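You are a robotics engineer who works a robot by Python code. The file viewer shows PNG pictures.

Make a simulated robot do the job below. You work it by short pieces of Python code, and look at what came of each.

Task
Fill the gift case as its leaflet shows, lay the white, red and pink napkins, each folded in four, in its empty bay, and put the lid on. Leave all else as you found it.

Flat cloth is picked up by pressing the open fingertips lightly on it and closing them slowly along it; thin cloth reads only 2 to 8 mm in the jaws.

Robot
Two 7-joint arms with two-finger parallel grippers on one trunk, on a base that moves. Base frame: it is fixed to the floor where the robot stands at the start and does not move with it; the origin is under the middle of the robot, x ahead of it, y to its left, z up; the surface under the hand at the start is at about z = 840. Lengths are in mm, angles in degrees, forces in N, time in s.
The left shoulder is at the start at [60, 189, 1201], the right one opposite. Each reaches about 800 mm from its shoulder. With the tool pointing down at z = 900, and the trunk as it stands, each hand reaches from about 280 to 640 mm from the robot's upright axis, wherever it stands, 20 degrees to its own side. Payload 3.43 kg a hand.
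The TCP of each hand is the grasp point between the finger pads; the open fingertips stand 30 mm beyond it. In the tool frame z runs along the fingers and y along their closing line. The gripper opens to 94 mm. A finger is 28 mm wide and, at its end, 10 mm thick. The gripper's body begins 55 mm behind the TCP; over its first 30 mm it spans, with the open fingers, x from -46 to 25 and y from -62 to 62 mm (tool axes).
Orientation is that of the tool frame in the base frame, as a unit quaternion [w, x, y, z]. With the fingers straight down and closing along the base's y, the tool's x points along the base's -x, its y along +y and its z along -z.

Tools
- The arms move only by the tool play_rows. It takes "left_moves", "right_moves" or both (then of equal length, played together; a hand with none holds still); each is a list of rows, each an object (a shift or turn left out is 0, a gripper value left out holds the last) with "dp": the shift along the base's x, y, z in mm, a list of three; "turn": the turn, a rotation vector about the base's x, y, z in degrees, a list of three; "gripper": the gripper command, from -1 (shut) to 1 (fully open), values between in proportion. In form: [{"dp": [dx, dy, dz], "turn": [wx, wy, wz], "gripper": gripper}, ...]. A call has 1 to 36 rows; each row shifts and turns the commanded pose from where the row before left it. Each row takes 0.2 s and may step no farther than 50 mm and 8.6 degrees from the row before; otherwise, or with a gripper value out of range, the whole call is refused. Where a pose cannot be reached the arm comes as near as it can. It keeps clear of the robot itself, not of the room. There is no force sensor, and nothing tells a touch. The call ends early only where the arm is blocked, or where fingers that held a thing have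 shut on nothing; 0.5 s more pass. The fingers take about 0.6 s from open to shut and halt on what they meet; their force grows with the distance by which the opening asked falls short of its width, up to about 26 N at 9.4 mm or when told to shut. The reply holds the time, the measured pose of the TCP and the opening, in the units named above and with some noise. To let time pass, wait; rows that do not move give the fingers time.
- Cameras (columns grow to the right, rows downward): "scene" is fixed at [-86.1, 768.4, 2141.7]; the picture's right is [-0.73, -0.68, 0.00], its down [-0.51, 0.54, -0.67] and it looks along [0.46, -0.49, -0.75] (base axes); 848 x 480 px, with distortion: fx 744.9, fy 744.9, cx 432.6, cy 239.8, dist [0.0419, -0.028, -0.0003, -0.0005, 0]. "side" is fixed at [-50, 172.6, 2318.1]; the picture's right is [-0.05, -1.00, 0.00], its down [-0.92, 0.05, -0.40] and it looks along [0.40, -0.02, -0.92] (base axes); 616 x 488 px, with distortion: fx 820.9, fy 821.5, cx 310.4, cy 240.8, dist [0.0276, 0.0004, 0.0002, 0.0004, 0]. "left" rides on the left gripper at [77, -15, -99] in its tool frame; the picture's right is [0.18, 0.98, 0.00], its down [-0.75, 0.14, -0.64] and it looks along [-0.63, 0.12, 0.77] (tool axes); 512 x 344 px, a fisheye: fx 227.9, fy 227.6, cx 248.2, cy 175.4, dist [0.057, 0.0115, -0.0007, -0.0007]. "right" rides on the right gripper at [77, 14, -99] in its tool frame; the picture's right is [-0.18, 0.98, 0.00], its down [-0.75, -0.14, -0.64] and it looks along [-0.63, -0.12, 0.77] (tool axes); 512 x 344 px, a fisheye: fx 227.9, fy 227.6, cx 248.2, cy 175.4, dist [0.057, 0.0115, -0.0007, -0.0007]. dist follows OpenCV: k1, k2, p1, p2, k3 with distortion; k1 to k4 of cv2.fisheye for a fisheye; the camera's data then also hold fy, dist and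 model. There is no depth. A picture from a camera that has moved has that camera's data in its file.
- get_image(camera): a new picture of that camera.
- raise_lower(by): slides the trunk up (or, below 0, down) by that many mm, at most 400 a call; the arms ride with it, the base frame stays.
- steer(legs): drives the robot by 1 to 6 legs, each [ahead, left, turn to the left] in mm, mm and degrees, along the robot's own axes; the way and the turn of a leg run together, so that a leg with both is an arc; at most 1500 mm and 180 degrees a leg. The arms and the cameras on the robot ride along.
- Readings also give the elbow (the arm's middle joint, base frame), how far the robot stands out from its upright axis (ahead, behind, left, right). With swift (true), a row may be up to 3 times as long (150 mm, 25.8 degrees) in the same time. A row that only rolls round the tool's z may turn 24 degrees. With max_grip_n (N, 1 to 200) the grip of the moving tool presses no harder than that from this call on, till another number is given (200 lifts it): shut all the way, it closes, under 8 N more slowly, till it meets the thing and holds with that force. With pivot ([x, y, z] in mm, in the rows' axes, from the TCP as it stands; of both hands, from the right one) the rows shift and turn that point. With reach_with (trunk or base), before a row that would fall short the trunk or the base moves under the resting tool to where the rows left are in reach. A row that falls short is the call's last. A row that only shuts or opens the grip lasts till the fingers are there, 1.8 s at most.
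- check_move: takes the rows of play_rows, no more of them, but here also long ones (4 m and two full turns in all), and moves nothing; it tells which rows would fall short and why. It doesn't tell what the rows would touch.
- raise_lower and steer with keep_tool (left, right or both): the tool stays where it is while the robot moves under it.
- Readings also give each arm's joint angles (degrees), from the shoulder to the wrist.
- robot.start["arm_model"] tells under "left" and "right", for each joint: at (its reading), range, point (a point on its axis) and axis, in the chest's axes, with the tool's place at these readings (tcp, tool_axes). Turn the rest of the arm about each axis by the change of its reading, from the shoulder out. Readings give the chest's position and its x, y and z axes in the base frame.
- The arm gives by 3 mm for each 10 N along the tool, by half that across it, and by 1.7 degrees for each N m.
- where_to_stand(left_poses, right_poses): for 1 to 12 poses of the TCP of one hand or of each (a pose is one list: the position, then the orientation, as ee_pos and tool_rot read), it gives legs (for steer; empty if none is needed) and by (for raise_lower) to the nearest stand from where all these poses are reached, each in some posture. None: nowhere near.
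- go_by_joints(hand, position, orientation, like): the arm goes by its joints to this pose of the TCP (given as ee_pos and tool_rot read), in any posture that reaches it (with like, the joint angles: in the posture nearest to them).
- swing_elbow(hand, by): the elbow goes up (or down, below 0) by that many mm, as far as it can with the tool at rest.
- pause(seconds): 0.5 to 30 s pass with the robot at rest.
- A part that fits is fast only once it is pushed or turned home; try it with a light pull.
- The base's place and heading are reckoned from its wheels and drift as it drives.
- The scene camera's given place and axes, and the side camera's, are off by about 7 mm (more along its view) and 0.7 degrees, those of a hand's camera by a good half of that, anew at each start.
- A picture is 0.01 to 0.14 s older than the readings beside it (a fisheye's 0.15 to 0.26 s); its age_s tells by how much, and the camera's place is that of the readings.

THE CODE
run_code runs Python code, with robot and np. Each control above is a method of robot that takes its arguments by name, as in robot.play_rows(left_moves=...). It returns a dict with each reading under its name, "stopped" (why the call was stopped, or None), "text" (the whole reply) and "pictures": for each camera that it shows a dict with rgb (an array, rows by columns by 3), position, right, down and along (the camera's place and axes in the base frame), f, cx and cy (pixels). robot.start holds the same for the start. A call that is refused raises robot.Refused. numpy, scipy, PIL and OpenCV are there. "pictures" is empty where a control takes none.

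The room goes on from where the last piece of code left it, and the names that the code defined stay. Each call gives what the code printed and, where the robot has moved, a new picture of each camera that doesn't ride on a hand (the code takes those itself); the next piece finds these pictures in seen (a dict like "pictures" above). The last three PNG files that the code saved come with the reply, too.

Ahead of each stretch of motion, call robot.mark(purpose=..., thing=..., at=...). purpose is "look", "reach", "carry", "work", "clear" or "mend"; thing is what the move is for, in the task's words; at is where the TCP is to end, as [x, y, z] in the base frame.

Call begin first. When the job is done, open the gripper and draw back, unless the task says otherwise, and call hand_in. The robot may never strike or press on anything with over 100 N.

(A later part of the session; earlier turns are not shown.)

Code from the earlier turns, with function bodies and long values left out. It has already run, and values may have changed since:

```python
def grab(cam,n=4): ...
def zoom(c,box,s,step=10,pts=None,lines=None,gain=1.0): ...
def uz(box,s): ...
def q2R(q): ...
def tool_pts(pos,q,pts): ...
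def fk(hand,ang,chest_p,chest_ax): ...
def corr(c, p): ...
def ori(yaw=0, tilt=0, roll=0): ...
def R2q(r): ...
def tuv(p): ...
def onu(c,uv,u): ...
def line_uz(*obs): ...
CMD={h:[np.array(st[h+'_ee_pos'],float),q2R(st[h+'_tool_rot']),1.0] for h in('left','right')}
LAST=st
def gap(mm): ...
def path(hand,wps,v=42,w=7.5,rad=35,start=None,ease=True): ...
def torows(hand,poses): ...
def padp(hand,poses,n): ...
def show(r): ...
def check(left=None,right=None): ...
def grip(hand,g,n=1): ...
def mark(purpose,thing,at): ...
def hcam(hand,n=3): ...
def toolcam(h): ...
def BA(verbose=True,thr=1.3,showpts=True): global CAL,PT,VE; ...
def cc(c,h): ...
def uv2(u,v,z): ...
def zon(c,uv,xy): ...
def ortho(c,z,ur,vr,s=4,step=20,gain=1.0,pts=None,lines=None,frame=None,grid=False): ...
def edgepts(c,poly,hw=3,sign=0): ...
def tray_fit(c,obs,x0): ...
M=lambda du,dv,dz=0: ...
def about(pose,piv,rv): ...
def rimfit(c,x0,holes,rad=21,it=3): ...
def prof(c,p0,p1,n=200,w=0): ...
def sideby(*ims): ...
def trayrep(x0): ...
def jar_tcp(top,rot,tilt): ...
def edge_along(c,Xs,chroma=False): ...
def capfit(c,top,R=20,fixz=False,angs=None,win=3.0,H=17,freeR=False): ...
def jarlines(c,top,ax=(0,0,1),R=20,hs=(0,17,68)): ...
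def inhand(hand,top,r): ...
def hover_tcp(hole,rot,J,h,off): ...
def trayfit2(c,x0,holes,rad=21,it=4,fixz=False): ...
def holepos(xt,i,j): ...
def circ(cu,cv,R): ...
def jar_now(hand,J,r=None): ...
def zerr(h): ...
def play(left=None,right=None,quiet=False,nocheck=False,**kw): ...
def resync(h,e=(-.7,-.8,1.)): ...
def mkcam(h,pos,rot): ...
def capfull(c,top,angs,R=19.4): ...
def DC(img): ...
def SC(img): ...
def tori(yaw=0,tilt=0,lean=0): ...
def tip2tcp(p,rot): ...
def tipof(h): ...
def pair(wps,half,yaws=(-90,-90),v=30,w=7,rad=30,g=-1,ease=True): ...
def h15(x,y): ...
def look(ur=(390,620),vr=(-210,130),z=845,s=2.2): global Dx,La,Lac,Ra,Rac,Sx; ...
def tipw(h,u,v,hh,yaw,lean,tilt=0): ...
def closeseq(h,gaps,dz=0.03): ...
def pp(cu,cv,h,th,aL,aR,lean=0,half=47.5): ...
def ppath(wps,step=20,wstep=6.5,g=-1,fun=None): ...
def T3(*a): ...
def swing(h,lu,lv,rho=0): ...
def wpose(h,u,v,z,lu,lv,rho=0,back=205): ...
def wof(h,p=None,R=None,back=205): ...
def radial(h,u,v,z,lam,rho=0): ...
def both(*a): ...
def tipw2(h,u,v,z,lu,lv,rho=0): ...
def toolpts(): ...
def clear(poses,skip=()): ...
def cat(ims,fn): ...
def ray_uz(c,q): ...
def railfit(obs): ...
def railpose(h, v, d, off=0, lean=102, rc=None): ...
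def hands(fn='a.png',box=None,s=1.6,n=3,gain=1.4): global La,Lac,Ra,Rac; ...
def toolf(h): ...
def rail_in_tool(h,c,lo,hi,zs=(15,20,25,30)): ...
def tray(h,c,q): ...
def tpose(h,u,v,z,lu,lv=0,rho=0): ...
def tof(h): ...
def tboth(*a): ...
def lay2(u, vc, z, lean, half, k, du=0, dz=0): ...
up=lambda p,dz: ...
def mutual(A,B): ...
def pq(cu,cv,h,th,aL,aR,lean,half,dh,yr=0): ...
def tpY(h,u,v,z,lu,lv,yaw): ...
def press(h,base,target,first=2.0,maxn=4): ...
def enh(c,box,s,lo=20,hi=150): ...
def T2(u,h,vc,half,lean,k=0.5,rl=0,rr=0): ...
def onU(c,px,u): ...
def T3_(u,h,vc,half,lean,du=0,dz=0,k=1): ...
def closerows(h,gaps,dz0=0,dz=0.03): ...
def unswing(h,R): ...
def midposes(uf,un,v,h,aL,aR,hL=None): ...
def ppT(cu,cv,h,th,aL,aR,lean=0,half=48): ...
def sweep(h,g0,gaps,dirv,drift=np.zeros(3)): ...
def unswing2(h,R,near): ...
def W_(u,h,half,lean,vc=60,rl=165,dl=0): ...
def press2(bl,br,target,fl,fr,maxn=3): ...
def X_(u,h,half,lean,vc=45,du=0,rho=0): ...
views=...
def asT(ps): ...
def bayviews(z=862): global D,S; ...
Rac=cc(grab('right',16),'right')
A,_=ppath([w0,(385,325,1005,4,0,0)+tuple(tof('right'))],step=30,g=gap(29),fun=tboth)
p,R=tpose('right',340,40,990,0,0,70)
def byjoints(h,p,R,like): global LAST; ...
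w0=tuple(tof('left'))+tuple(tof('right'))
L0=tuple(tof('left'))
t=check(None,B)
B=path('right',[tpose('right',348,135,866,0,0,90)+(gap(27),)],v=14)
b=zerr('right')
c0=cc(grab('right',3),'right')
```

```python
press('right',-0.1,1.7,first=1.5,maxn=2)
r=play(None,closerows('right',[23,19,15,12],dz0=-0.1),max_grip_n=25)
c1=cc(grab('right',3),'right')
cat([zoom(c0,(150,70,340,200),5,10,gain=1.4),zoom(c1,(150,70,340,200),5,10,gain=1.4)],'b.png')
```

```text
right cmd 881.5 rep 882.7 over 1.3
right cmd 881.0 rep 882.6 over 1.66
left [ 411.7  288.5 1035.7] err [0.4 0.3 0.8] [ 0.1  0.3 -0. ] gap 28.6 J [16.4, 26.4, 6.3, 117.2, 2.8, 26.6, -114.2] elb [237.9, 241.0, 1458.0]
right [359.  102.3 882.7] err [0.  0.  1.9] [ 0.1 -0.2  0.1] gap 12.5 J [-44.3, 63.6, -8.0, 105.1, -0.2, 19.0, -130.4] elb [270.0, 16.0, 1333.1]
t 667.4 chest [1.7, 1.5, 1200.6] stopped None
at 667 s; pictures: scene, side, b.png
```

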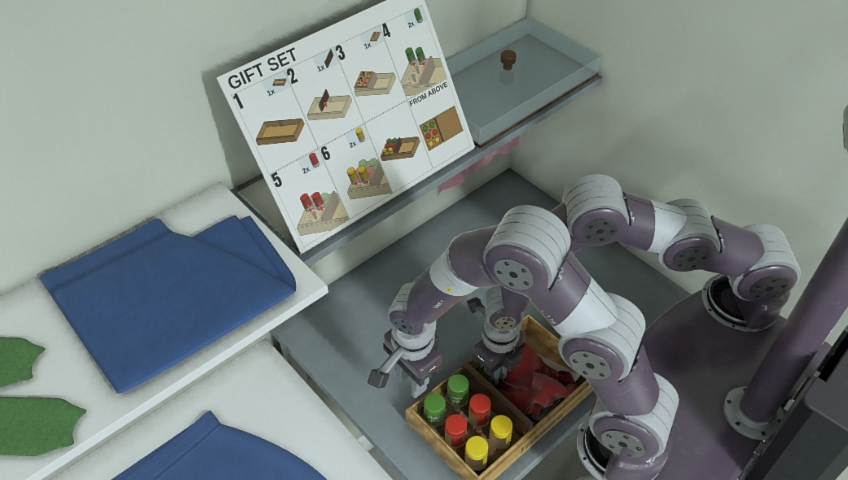

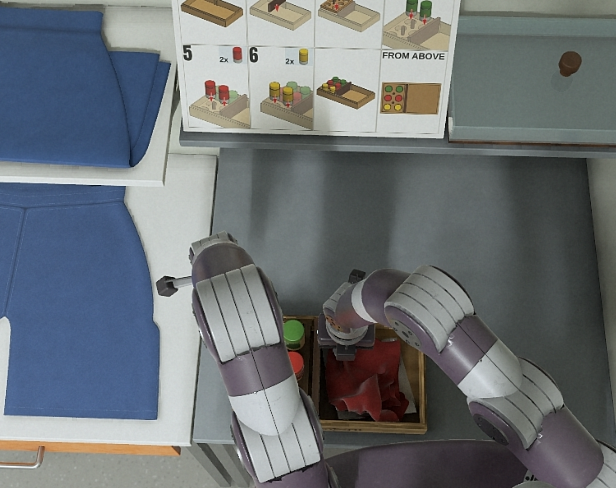

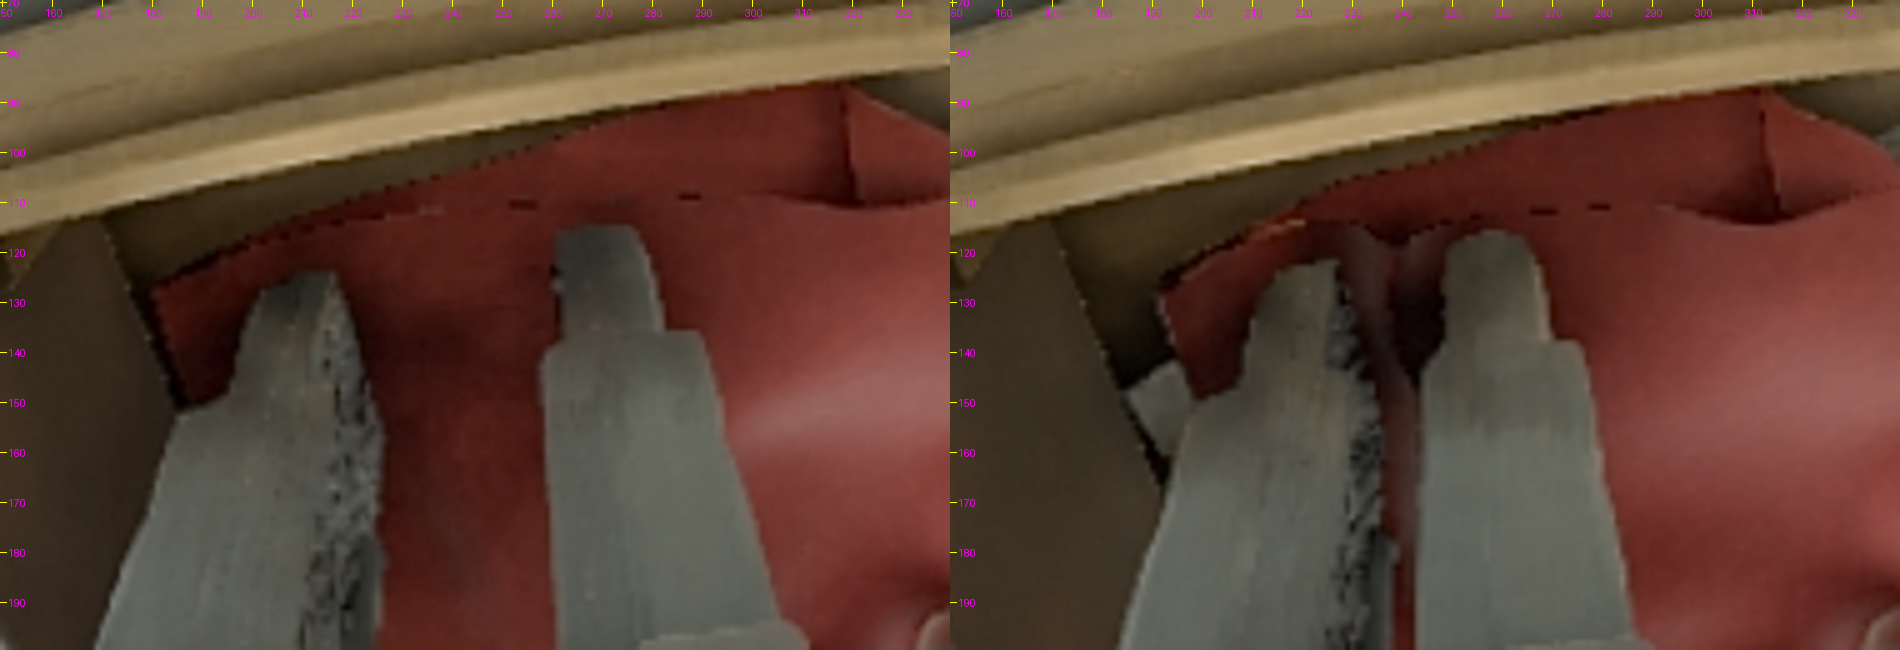

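```python
p,R,g=CMD['right']
r=play(None,[(p+np.array([0,0,0.4]),R,gap(7)),(p+np.array([0,0,0.8]),R,-1),(p+np.array([0,0,1.2]),R,-1)],max_grip_n=25)
c1=cc(grab('right',3),'right')
if r['right_finger_gap']>1.2:
    B=path('right',[tpose('right',346,130,915,0,0,90)],v=14)
    mark('mend','red napkin',B[-1][0]); r=play(None,B,max_grip_n=25)
hands('a.png')
cat([zoom(c1,(150,70,340,200),5,10,gain=1.4),zoom(Rac,(150,40,400,210),3.8,10,gain=1.3)],'b.png')
```

```text
left [ 411.8  288.6 1035.7] err [0.5 0.4 0.8] [ 0.1  0.3 -0. ] gap 28.6 J [16.4, 26.4, 6.3, 117.2, 2.8, 26.6, -114.2] elb [237.9, 241.0, 1458.0]
right [358.8 102.1 882.9] err [-0.2 -0.2  0.9] [-0.  -0.1  0.1] gap 2.1 J [-44.3, 63.6, -8.0, 105.2, -0.1, 19.1, -130.5] elb [270.1, 15.0, 1332.9]
t 668.6 chest [1.9, 1.6, 1200.6] stopped None
left [ 411.7  288.4 1035.7] err [0.4 0.2 0.8] [ 0.1  0.3 -0. ] gap 28.6 J [16.4, 26.4, 6.3, 117.2, 2.8, 26.6, -114.2] elb [237.9, 241.0, 1458.0]
right [356.1  97.3 945.3] err [-0.4 -0.2  0.3] [-0.  -0.1  0.1] gap 2.1 J [-44.1, 53.9, -9.0, 110.5, -0.1, 24.5, -130.7] elb [250.0, -5.0, 1382.9]
t 670.1 chest [1.9, 1.4, 1200.6] stopped None
at 670 s; pictures: scene, side, a.png, b.png
```

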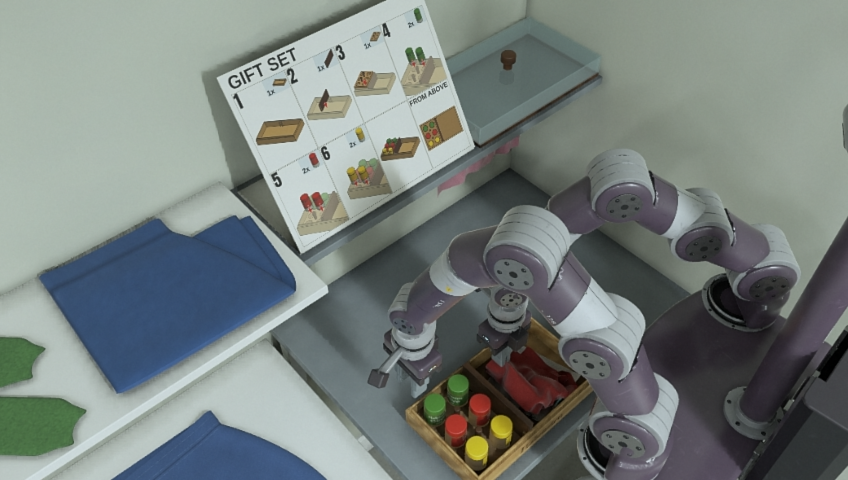

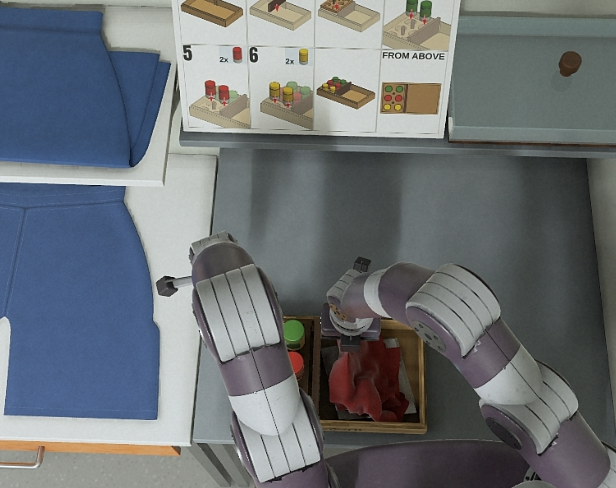

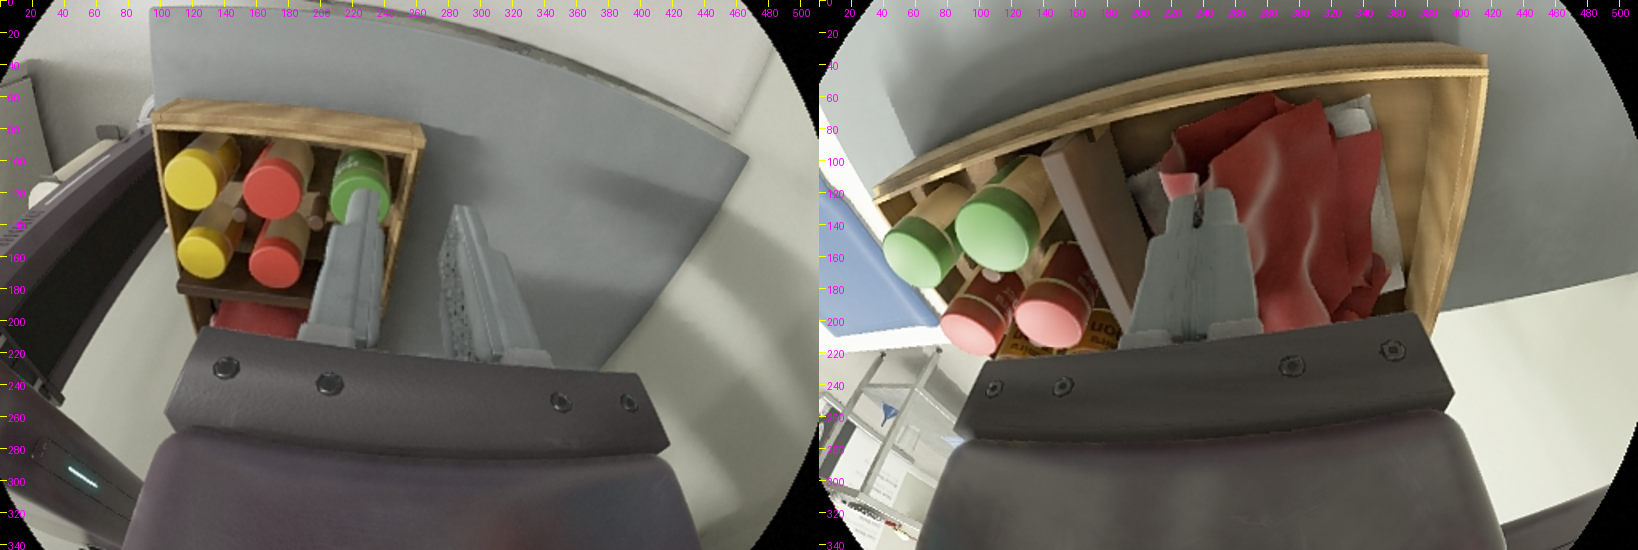

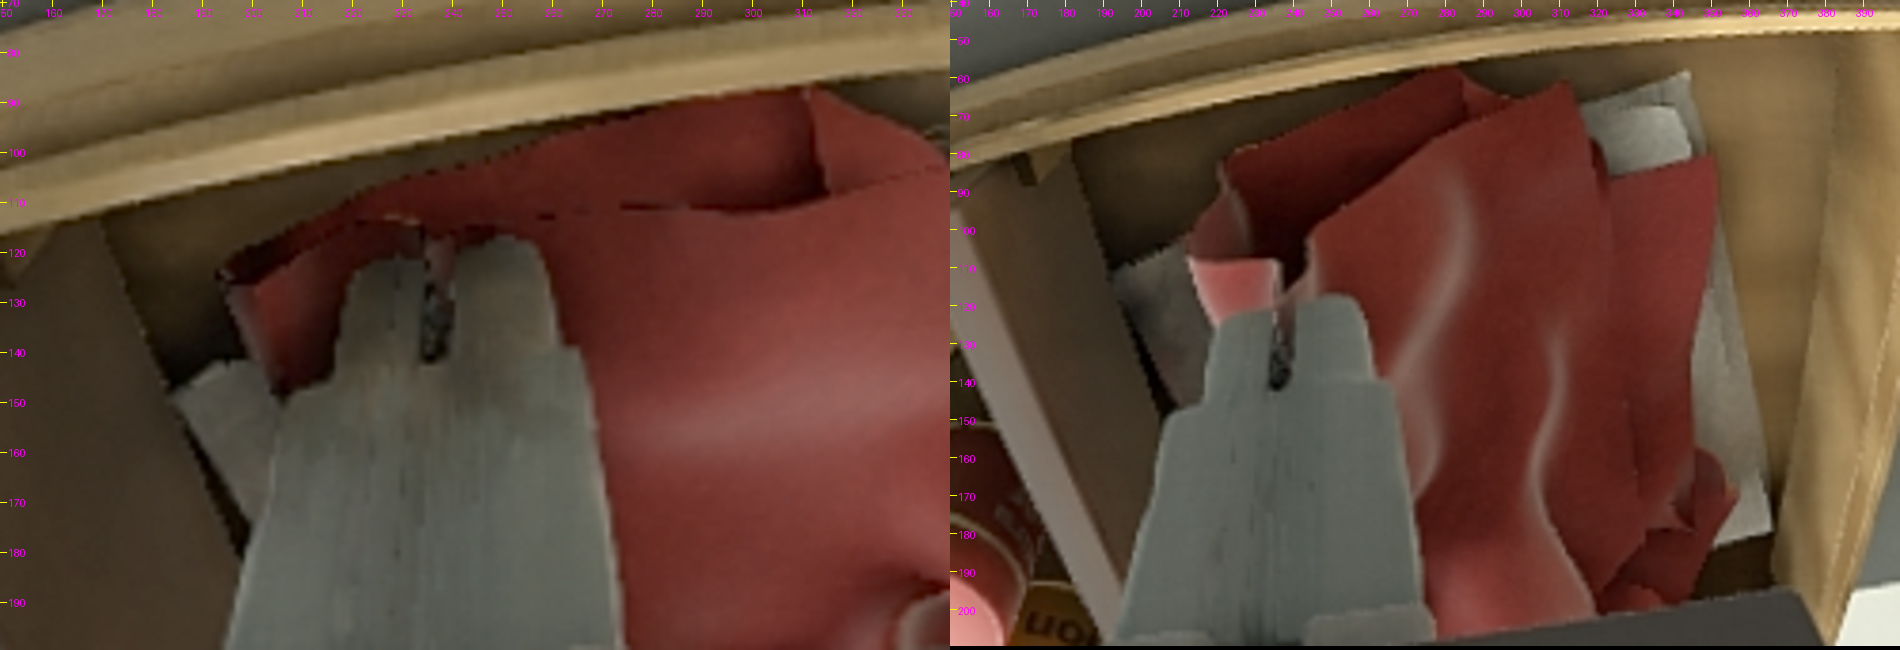

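```python
w0=tuple(tof('left'))+tuple(tof('right')); L0=tuple(tof('left'))
_,B=ppath([w0,L0+(332,112,1020,3,2,78),L0+(348,112,1150,12,9,45),L0+(420,130,1195,22,13,15),L0+(485,145,1175,28,13,0)],step=26,wstep=7,fun=tboth)
t=check(None,B); print(len(B),t,mutual([tuple(CMD['left'])],B),clear(B))
```

```text
20 every row is in reach [95, 96, 100, 103, 103, 101, 100, 106, 108, 108, 107, 106, 107, 109, 116, 122, 130, 117, 107, 104] {'shelf': (54, 19), 'leaflet': (46, 19), 'wshelf': (232, 18), 'wall': (333, 12), 'case': (29, 0), 'jars': (28, 0), 'table': (82, 0)}
at 670 s; pictures: scene, side
```

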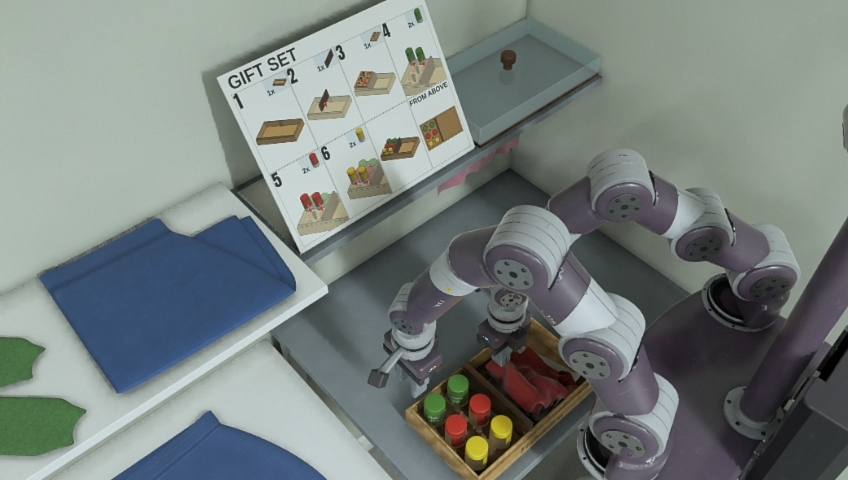

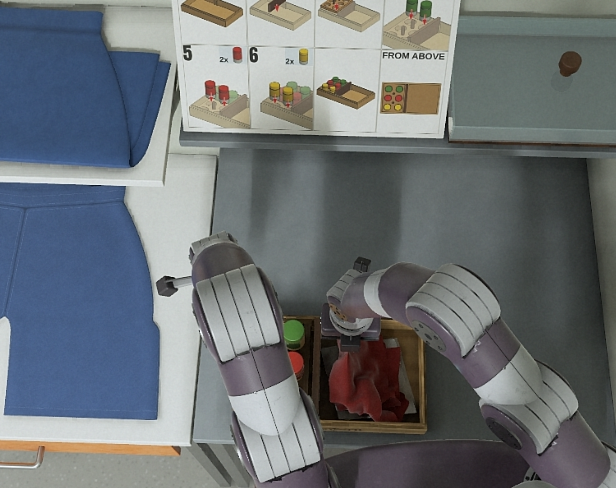

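```python
mark('mend','red napkin',B[-1][0]); r=play(None,B,max_grip_n=25)
hands('a.png')
S=SC(grab('scene',6)); D=DC(grab('side',4))
cat([zoom(S,(400,200,600,420),4,20,gain=1.3),zoom(D,(290,170,450,430),3.4,20,gain=1.3)],'b.png')
```

```text
left [ 411.5  288.4 1035.8] err [0.2 0.2 0.9] [ 0.1  0.3 -0. ] gap 28.6 J [16.4, 26.4, 6.3, 117.3, 2.9, 26.5, -114.3] elb [237.9, 241.0, 1458.0]
right [ 481.7   93.9 1200.7] err [-0.1 -0.5 -0. ] [-0.2  0.  -0.1] gap 1.9 J [-37.6, 30.4, -16.1, 105.7, -17.8, 31.6, -34.2] elb [180.8, -95.0, 1483.0]
t 674.6 chest [1.8, 1.2, 1200.6] stopped None
at 676 s; pictures: scene, side, a.png, b.png
```

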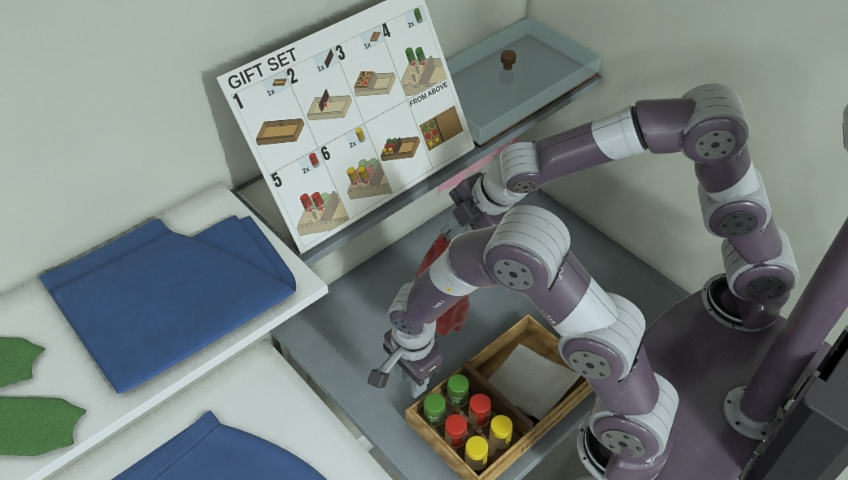

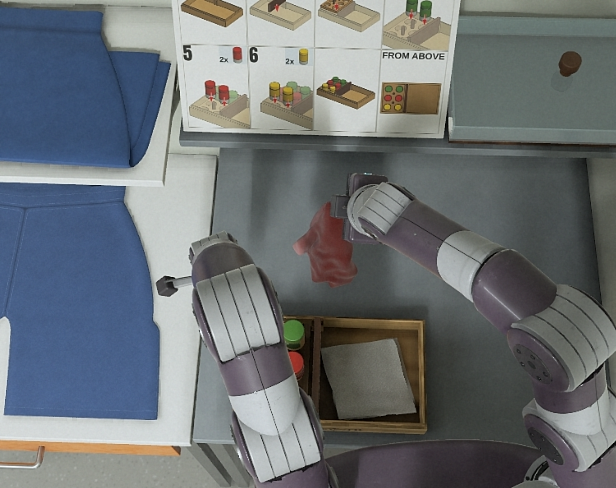

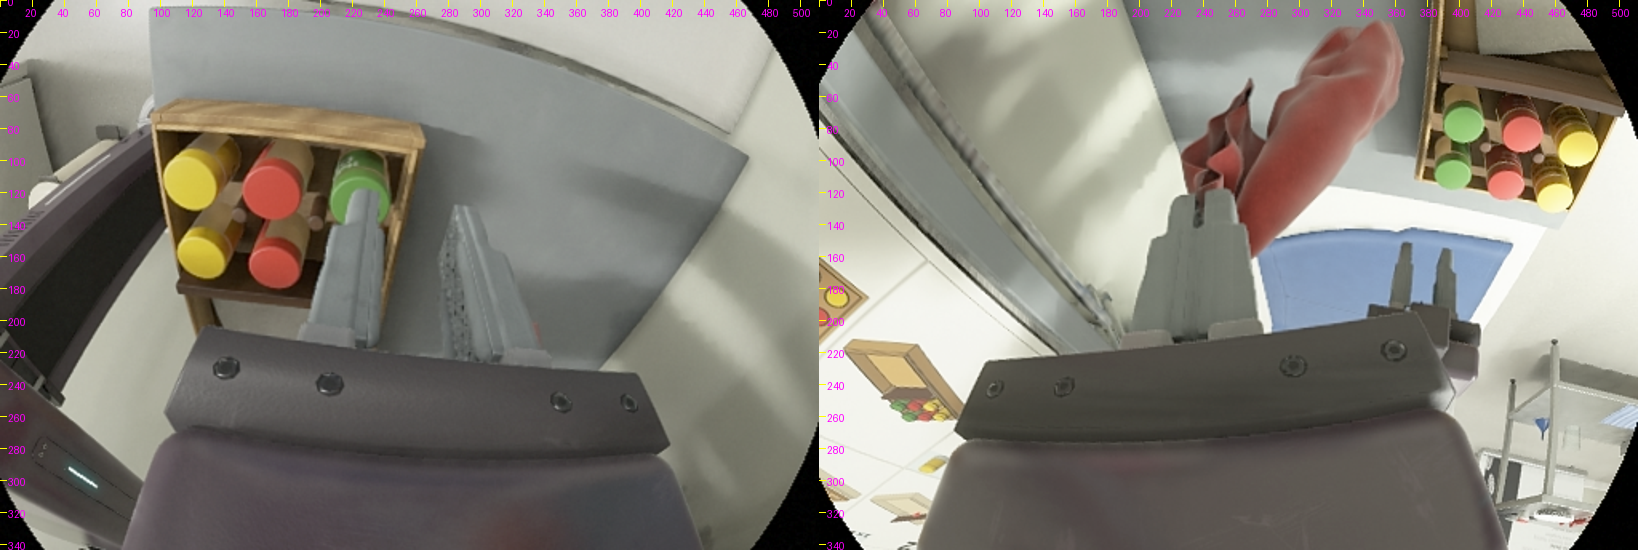

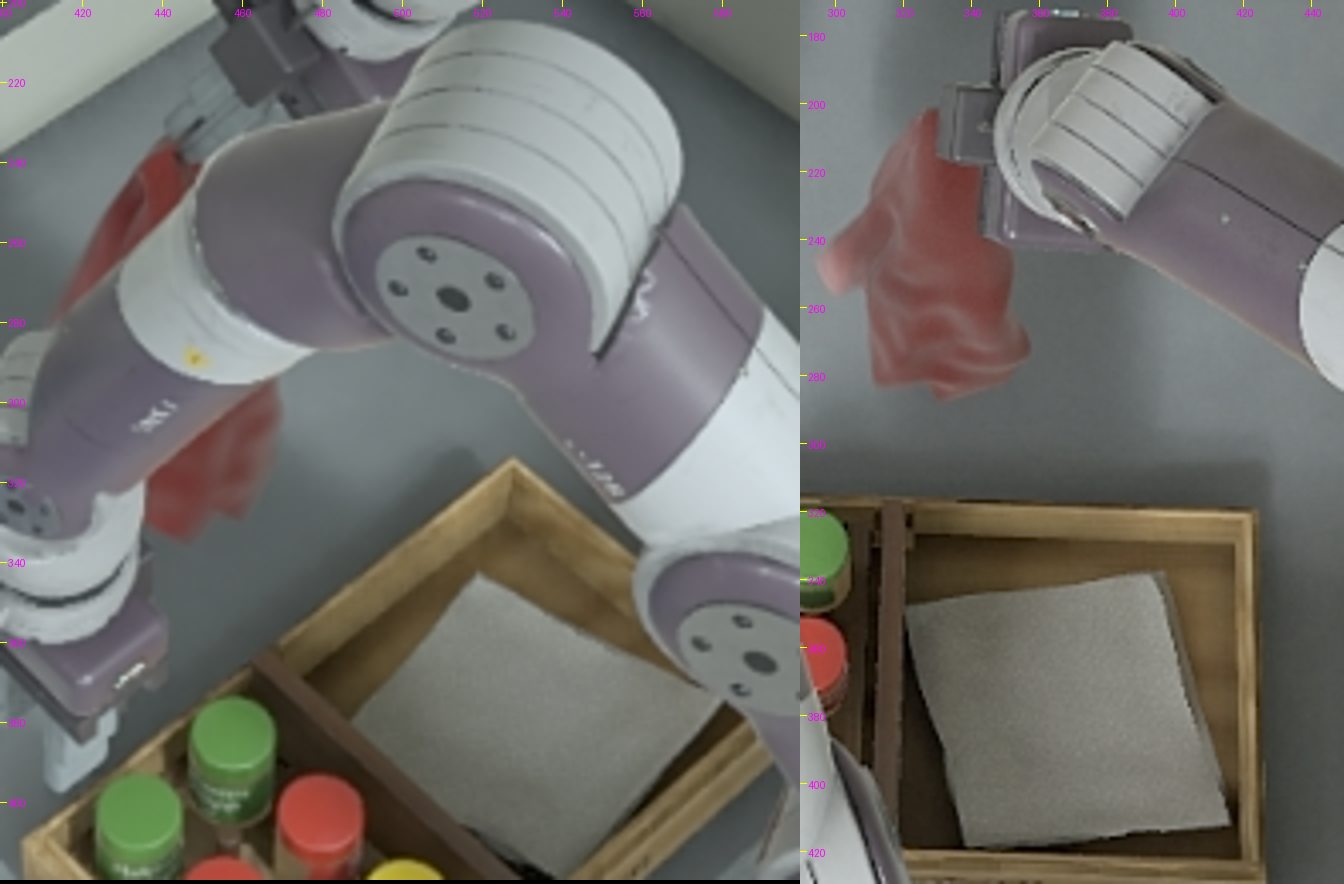

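```python
w0=tuple(tof('left'))+tuple(tof('right'))
wps=[w0,(395,325,1000,4,0,0, 492,135,1118,26,11,0),(430,300,985,5,0,0, 498,40,1012,18,4,0),(470,240,965,5,0,0, 502,-55,922,10,0,0),(490,190,950,4,0,0, 502,-102,880,6,0,0)]
A,B=ppath(wps,step=22,wstep=7,fun=tboth); A=[(p,R,gap(29)) for p,R,g in A]
t=check(A,B); print(len(A),t); print(mutual(A,B)); ca,cb=clear(A),clear(B); print(ca,cb)
if 'every row' in t and min(mutual(A,B))>=25 and min(ca['shelf'][0],cb['shelf'][0],ca['leaflet'][0],cb['leaflet'][0])>20:
    mark('mend','red napkin',B[-1][0]); r=play(A,B,max_grip_n=25)
    views(ur=(400,640),z=852)
```

```text
21 every row is in reach
[104, 105, 109, 113, 118, 127, 136, 147, 159, 169, 178, 185, 189, 192, 195, 197, 199, 200, 199, 197, 196]
{'shelf': (29, 20), 'leaflet': (33, 20), 'wshelf': (65, 7), 'wall': (483, 20), 'case': (81, 16), 'jars': (69, 12), 'table': (108, 20)} {'shelf': (38, 2), 'leaflet': (41, 2), 'wshelf': (232, 0), 'wall': (144, 20), 'case': (83, 16), 'jars': (173, 8), 'table': (38, 20)}
left [504.  143.5 980.8] err [ 0.6 -0.6  0.9] [ 0.1  0.  -0. ] gap 28.6 J [-5.9, 43.6, 5.4, 97.6, -0.2, 29.3, -89.2] elb [310.9, 163.0, 1394.1]
right [ 487.3 -147.6  909.9] err [-0.   0.   0.1] [ 0.  -0.1  0. ] gap 1.9 J [-6.1, 54.8, -0.4, 105.3, -4.9, 14.2, -74.1] elb [338.1, -158.9, 1357.0]
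t 683.3 chest [2.5, -0.0, 1200.6] stopped None
at 683 s; pictures: scene, side, a.png, b.png, c.png
```

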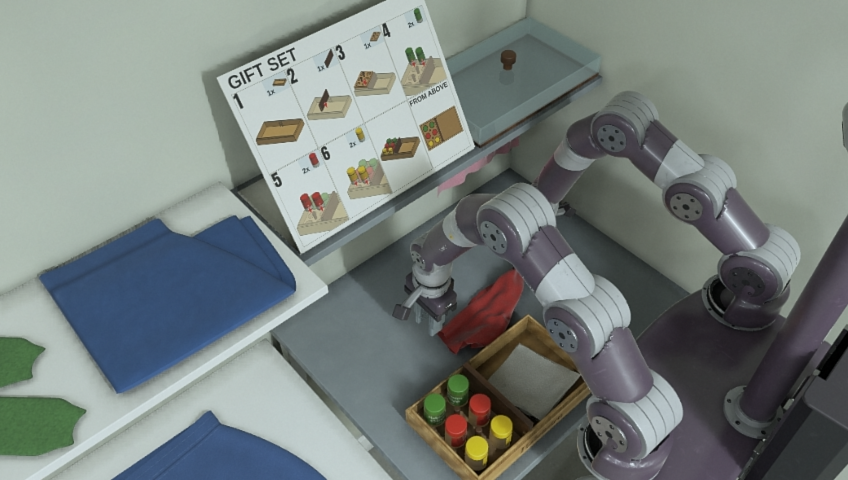

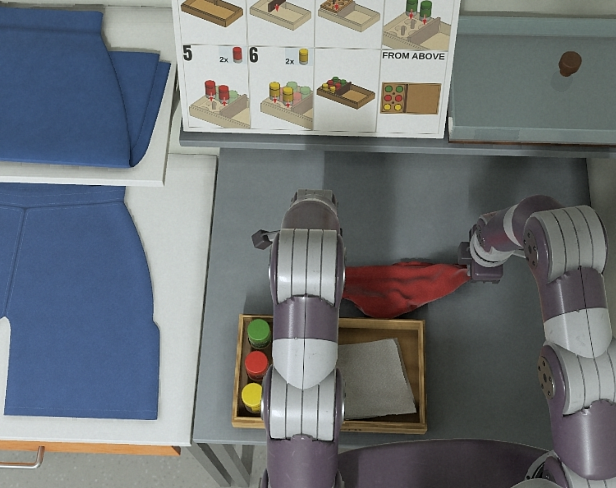

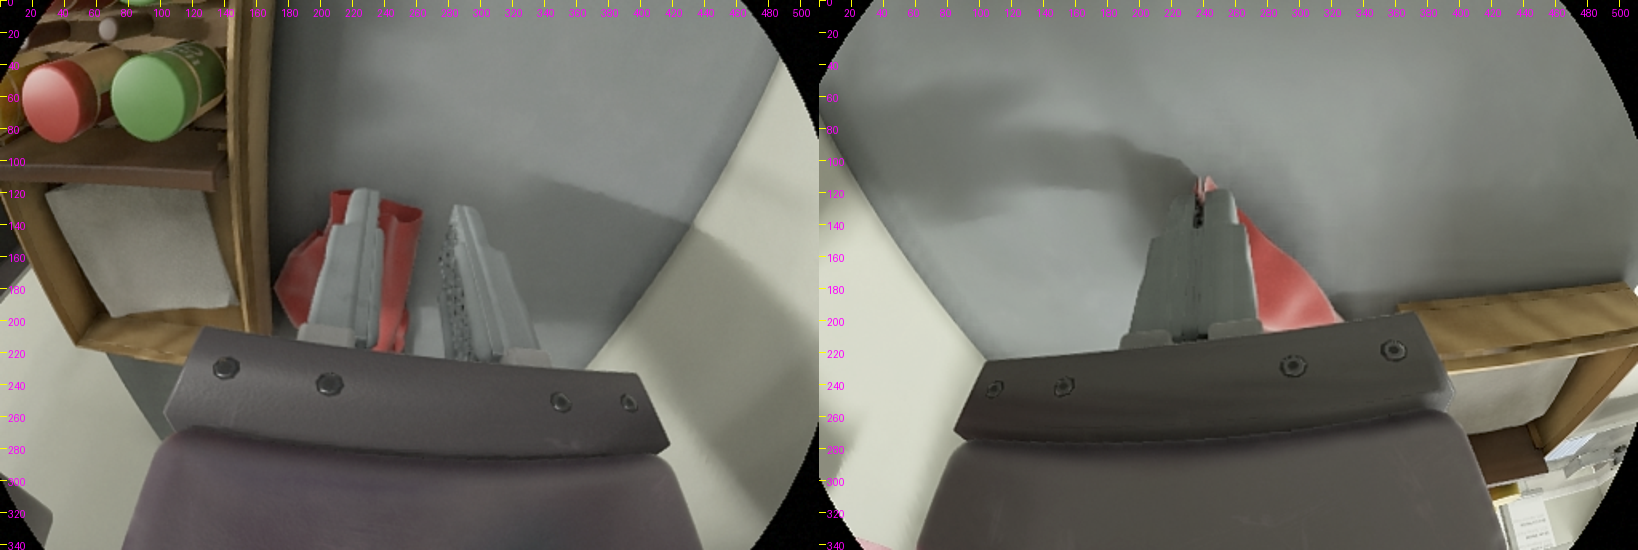

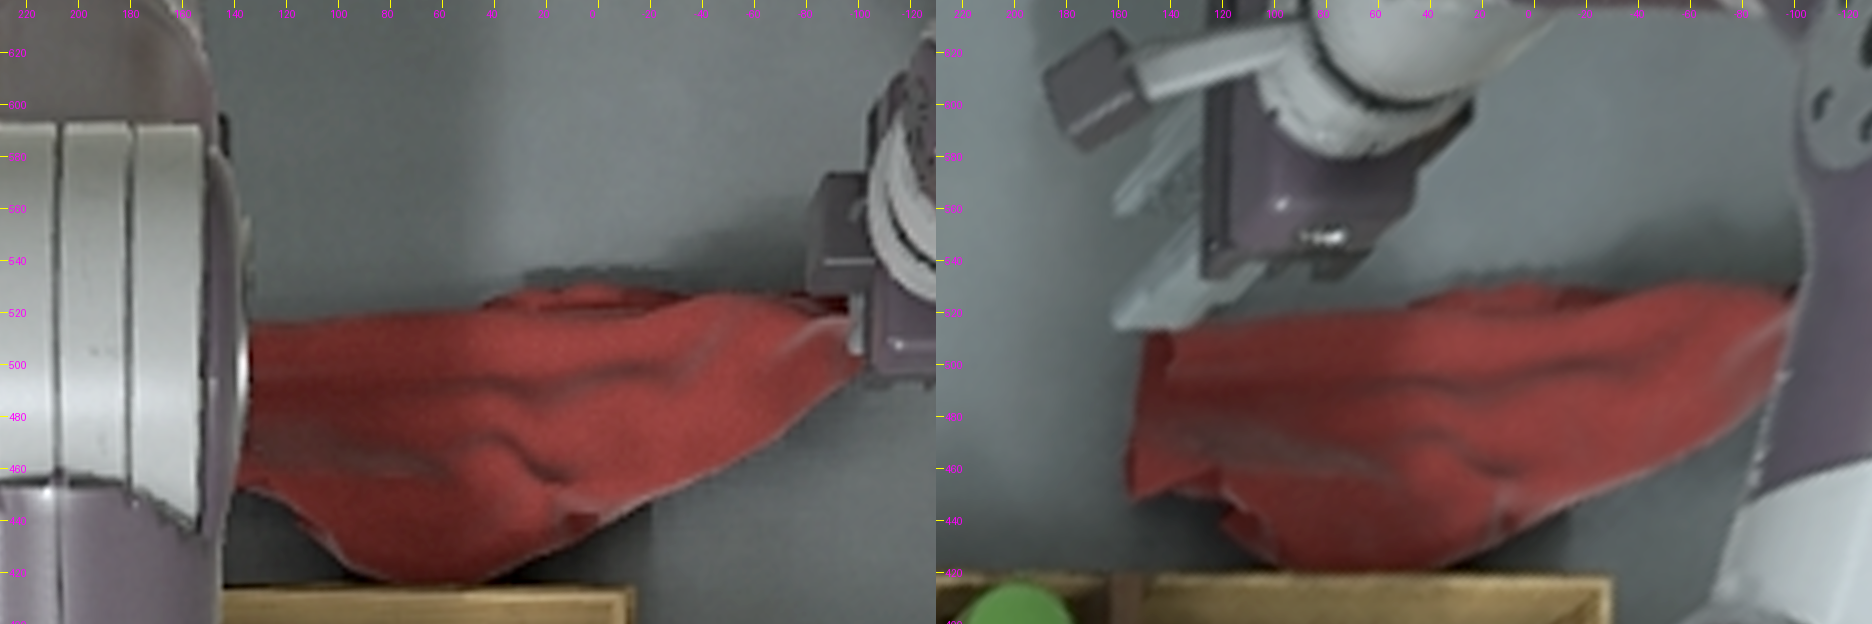

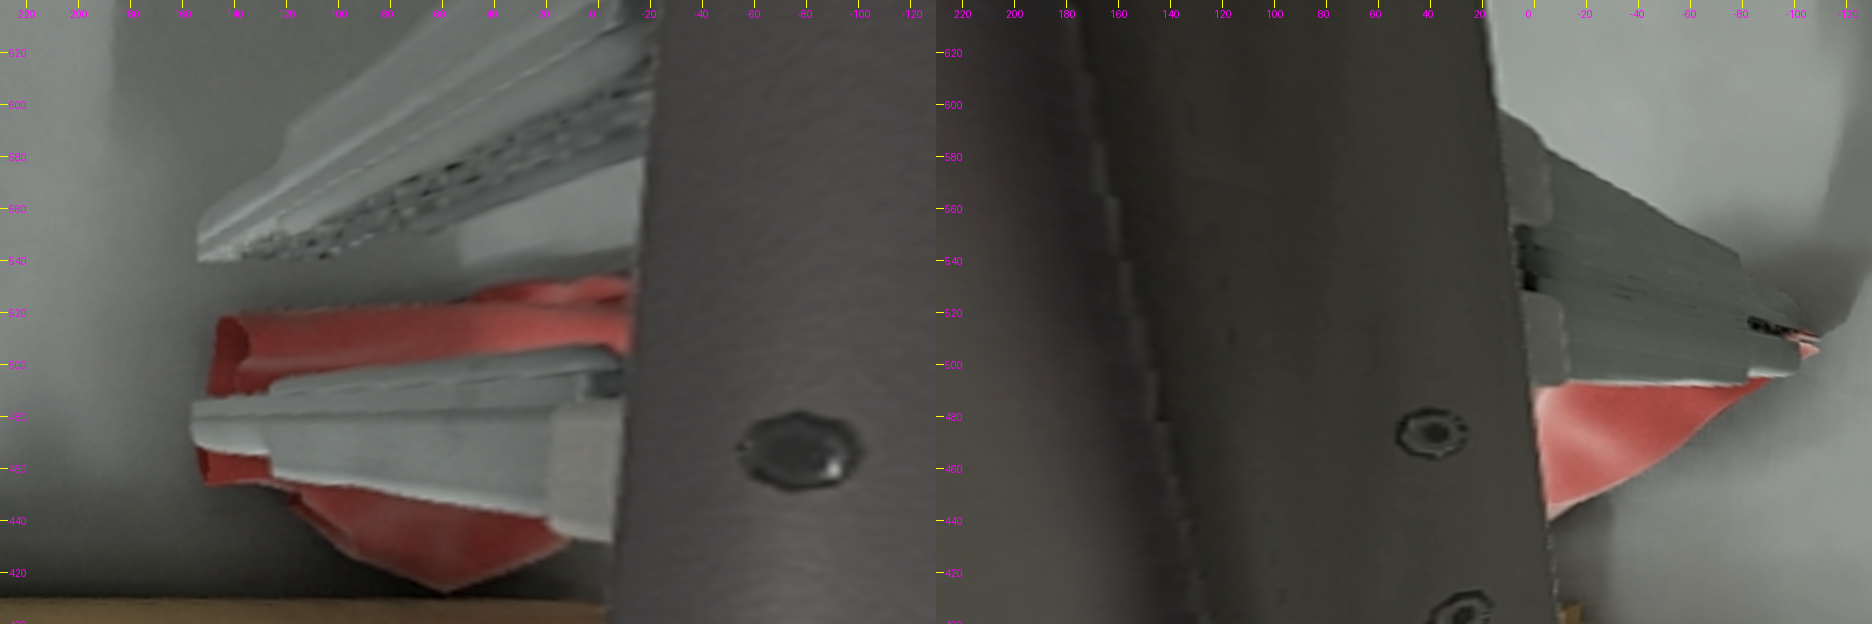

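```python
print(tof('left'),tof('right'))
views((380,640),(-160,220),845)
```

```text
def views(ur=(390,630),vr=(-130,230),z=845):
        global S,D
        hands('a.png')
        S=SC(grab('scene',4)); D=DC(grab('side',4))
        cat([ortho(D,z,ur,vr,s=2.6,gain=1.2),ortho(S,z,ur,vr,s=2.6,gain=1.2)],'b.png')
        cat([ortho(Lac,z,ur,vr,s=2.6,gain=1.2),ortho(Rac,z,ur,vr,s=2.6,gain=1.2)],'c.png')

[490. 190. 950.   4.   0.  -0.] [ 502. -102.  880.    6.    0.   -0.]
at 683 s; pictures: a.png, b.png, c.png
```

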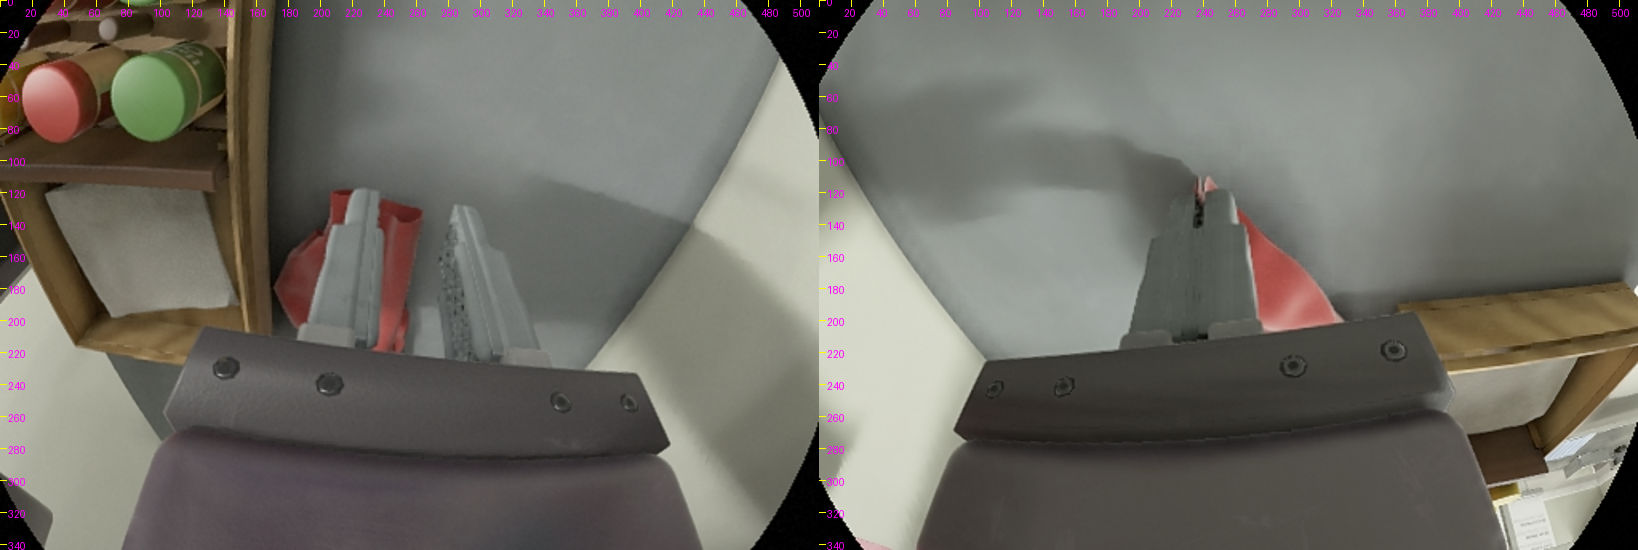

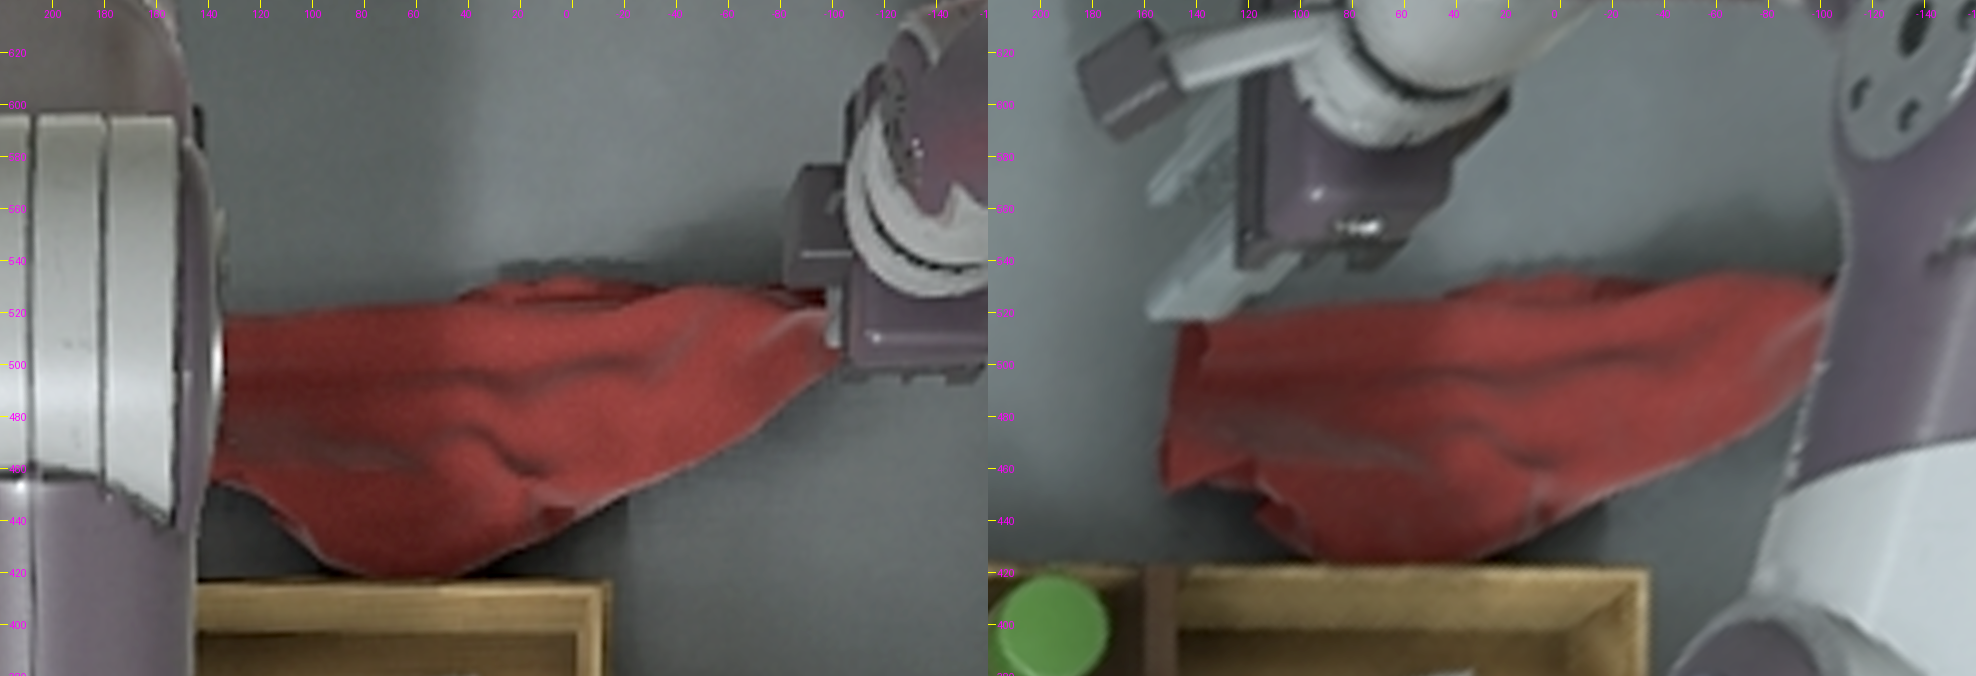

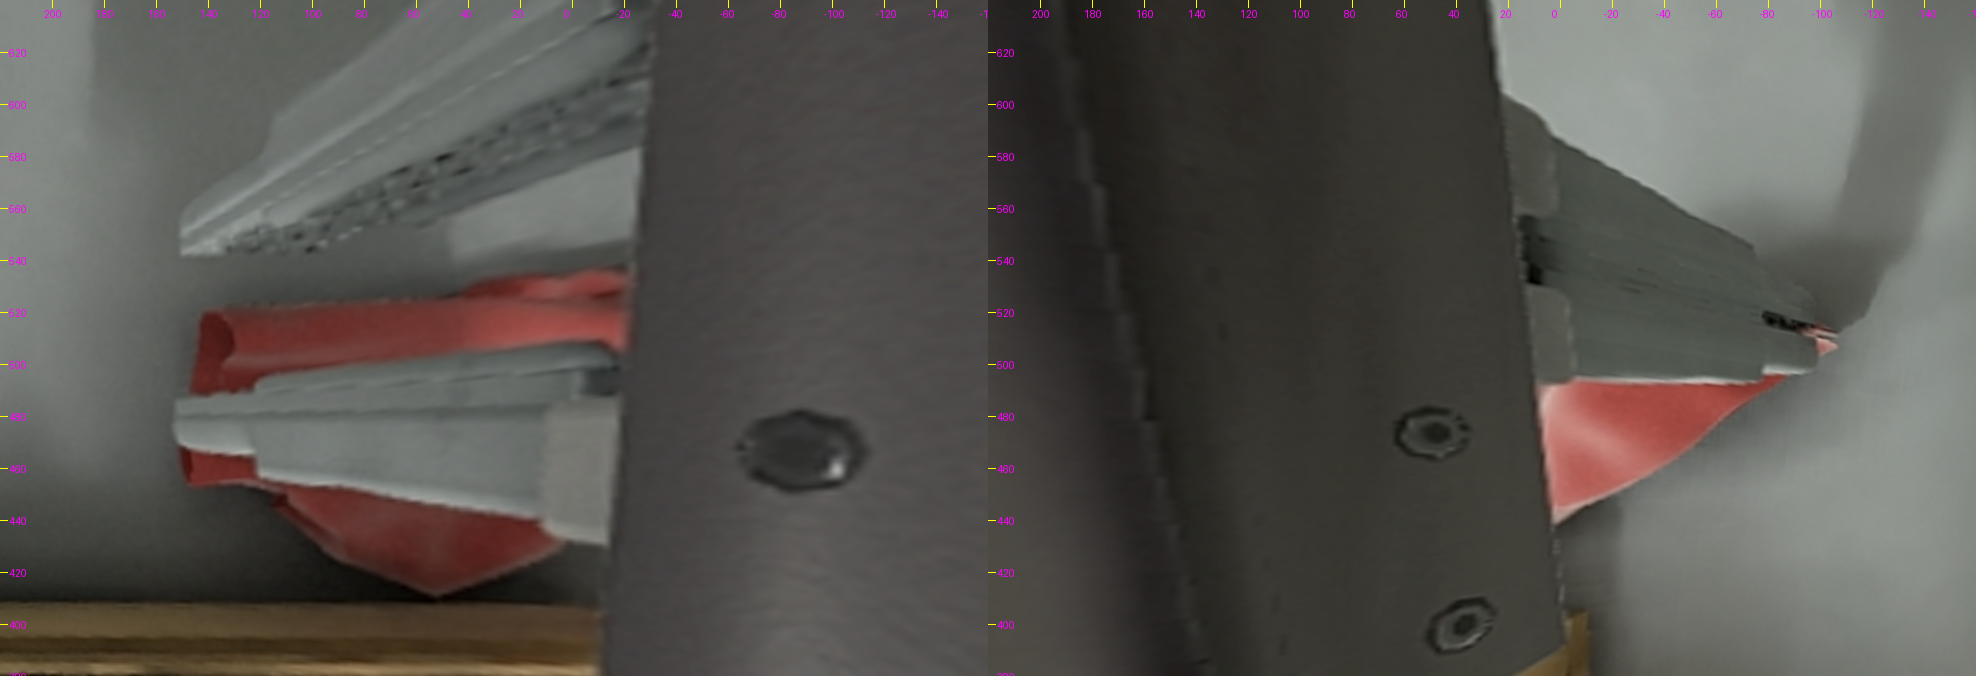

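```python
p,R=tpose('left',479,128,880,3,0,0)
rows=path('left',[(p,R,gap(28))],v=35)
print(check(rows,None)[:200])
```

```text
every row is in reach
at 683 s; pictures: scene, side
```

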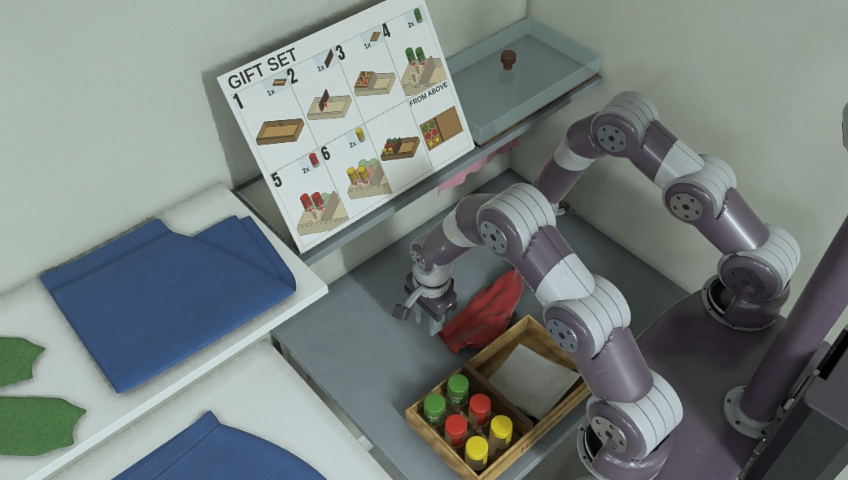

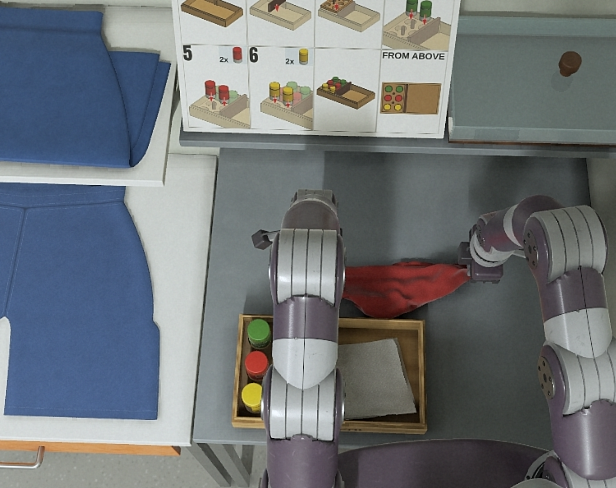

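```python
p,R=tpose('left',479,132,878,3,0,0)
rows=path('left',[(p,R,gap(28))],v=35)
print(clear(rows), min(mutual(rows,[CMD['right']])))
mark('reach','red napkin',tpose('left',478,120,843,0,0,0)[0])
r=play(rows,None)
print('zerr',zerr('left'))
La=grab('left',4); Lac=cc(La,'left')
S=SC(grab('scene',4))
cat([zoom(Lac,(150,50,350,230),4.5,step=10,gain=1.4)],'a.png')
cat([ortho(Lac,845,(420,560),(60,190),s=6,gain=1.4),ortho(S,845,(420,560),(60,190),s=6,gain=1.4)],'b.png')
```

```text
{'shelf': (33, 0), 'leaflet': (42, 0), 'wshelf': (176, 0), 'wall': (425, 3), 'case': (50, 3), 'jars': (53, 3), 'table': (37, 3)} 138
left [488.1  87.  909. ] err [ 0.5 -0.3  1. ] [ 0.1 -0.  -0.1] gap 28.6 J [-13.6, 52.0, 9.0, 93.9, -1.3, 22.0, -80.5] elb [332.8, 122.9, 1346.0]
right [ 487.3 -147.9  909.9] err [-0.  -0.3  0.1] [ 0.  -0.1  0. ] gap 1.9 J [-6.1, 54.8, -0.4, 105.3, -4.8, 14.2, -74.1] elb [336.9, -159.0, 1356.9]
t 685.2 chest [2.6, -0.2, 1200.6] stopped None
zerr 1.041113957362768
at 685 s; pictures: scene, side, a.png, b.png
```

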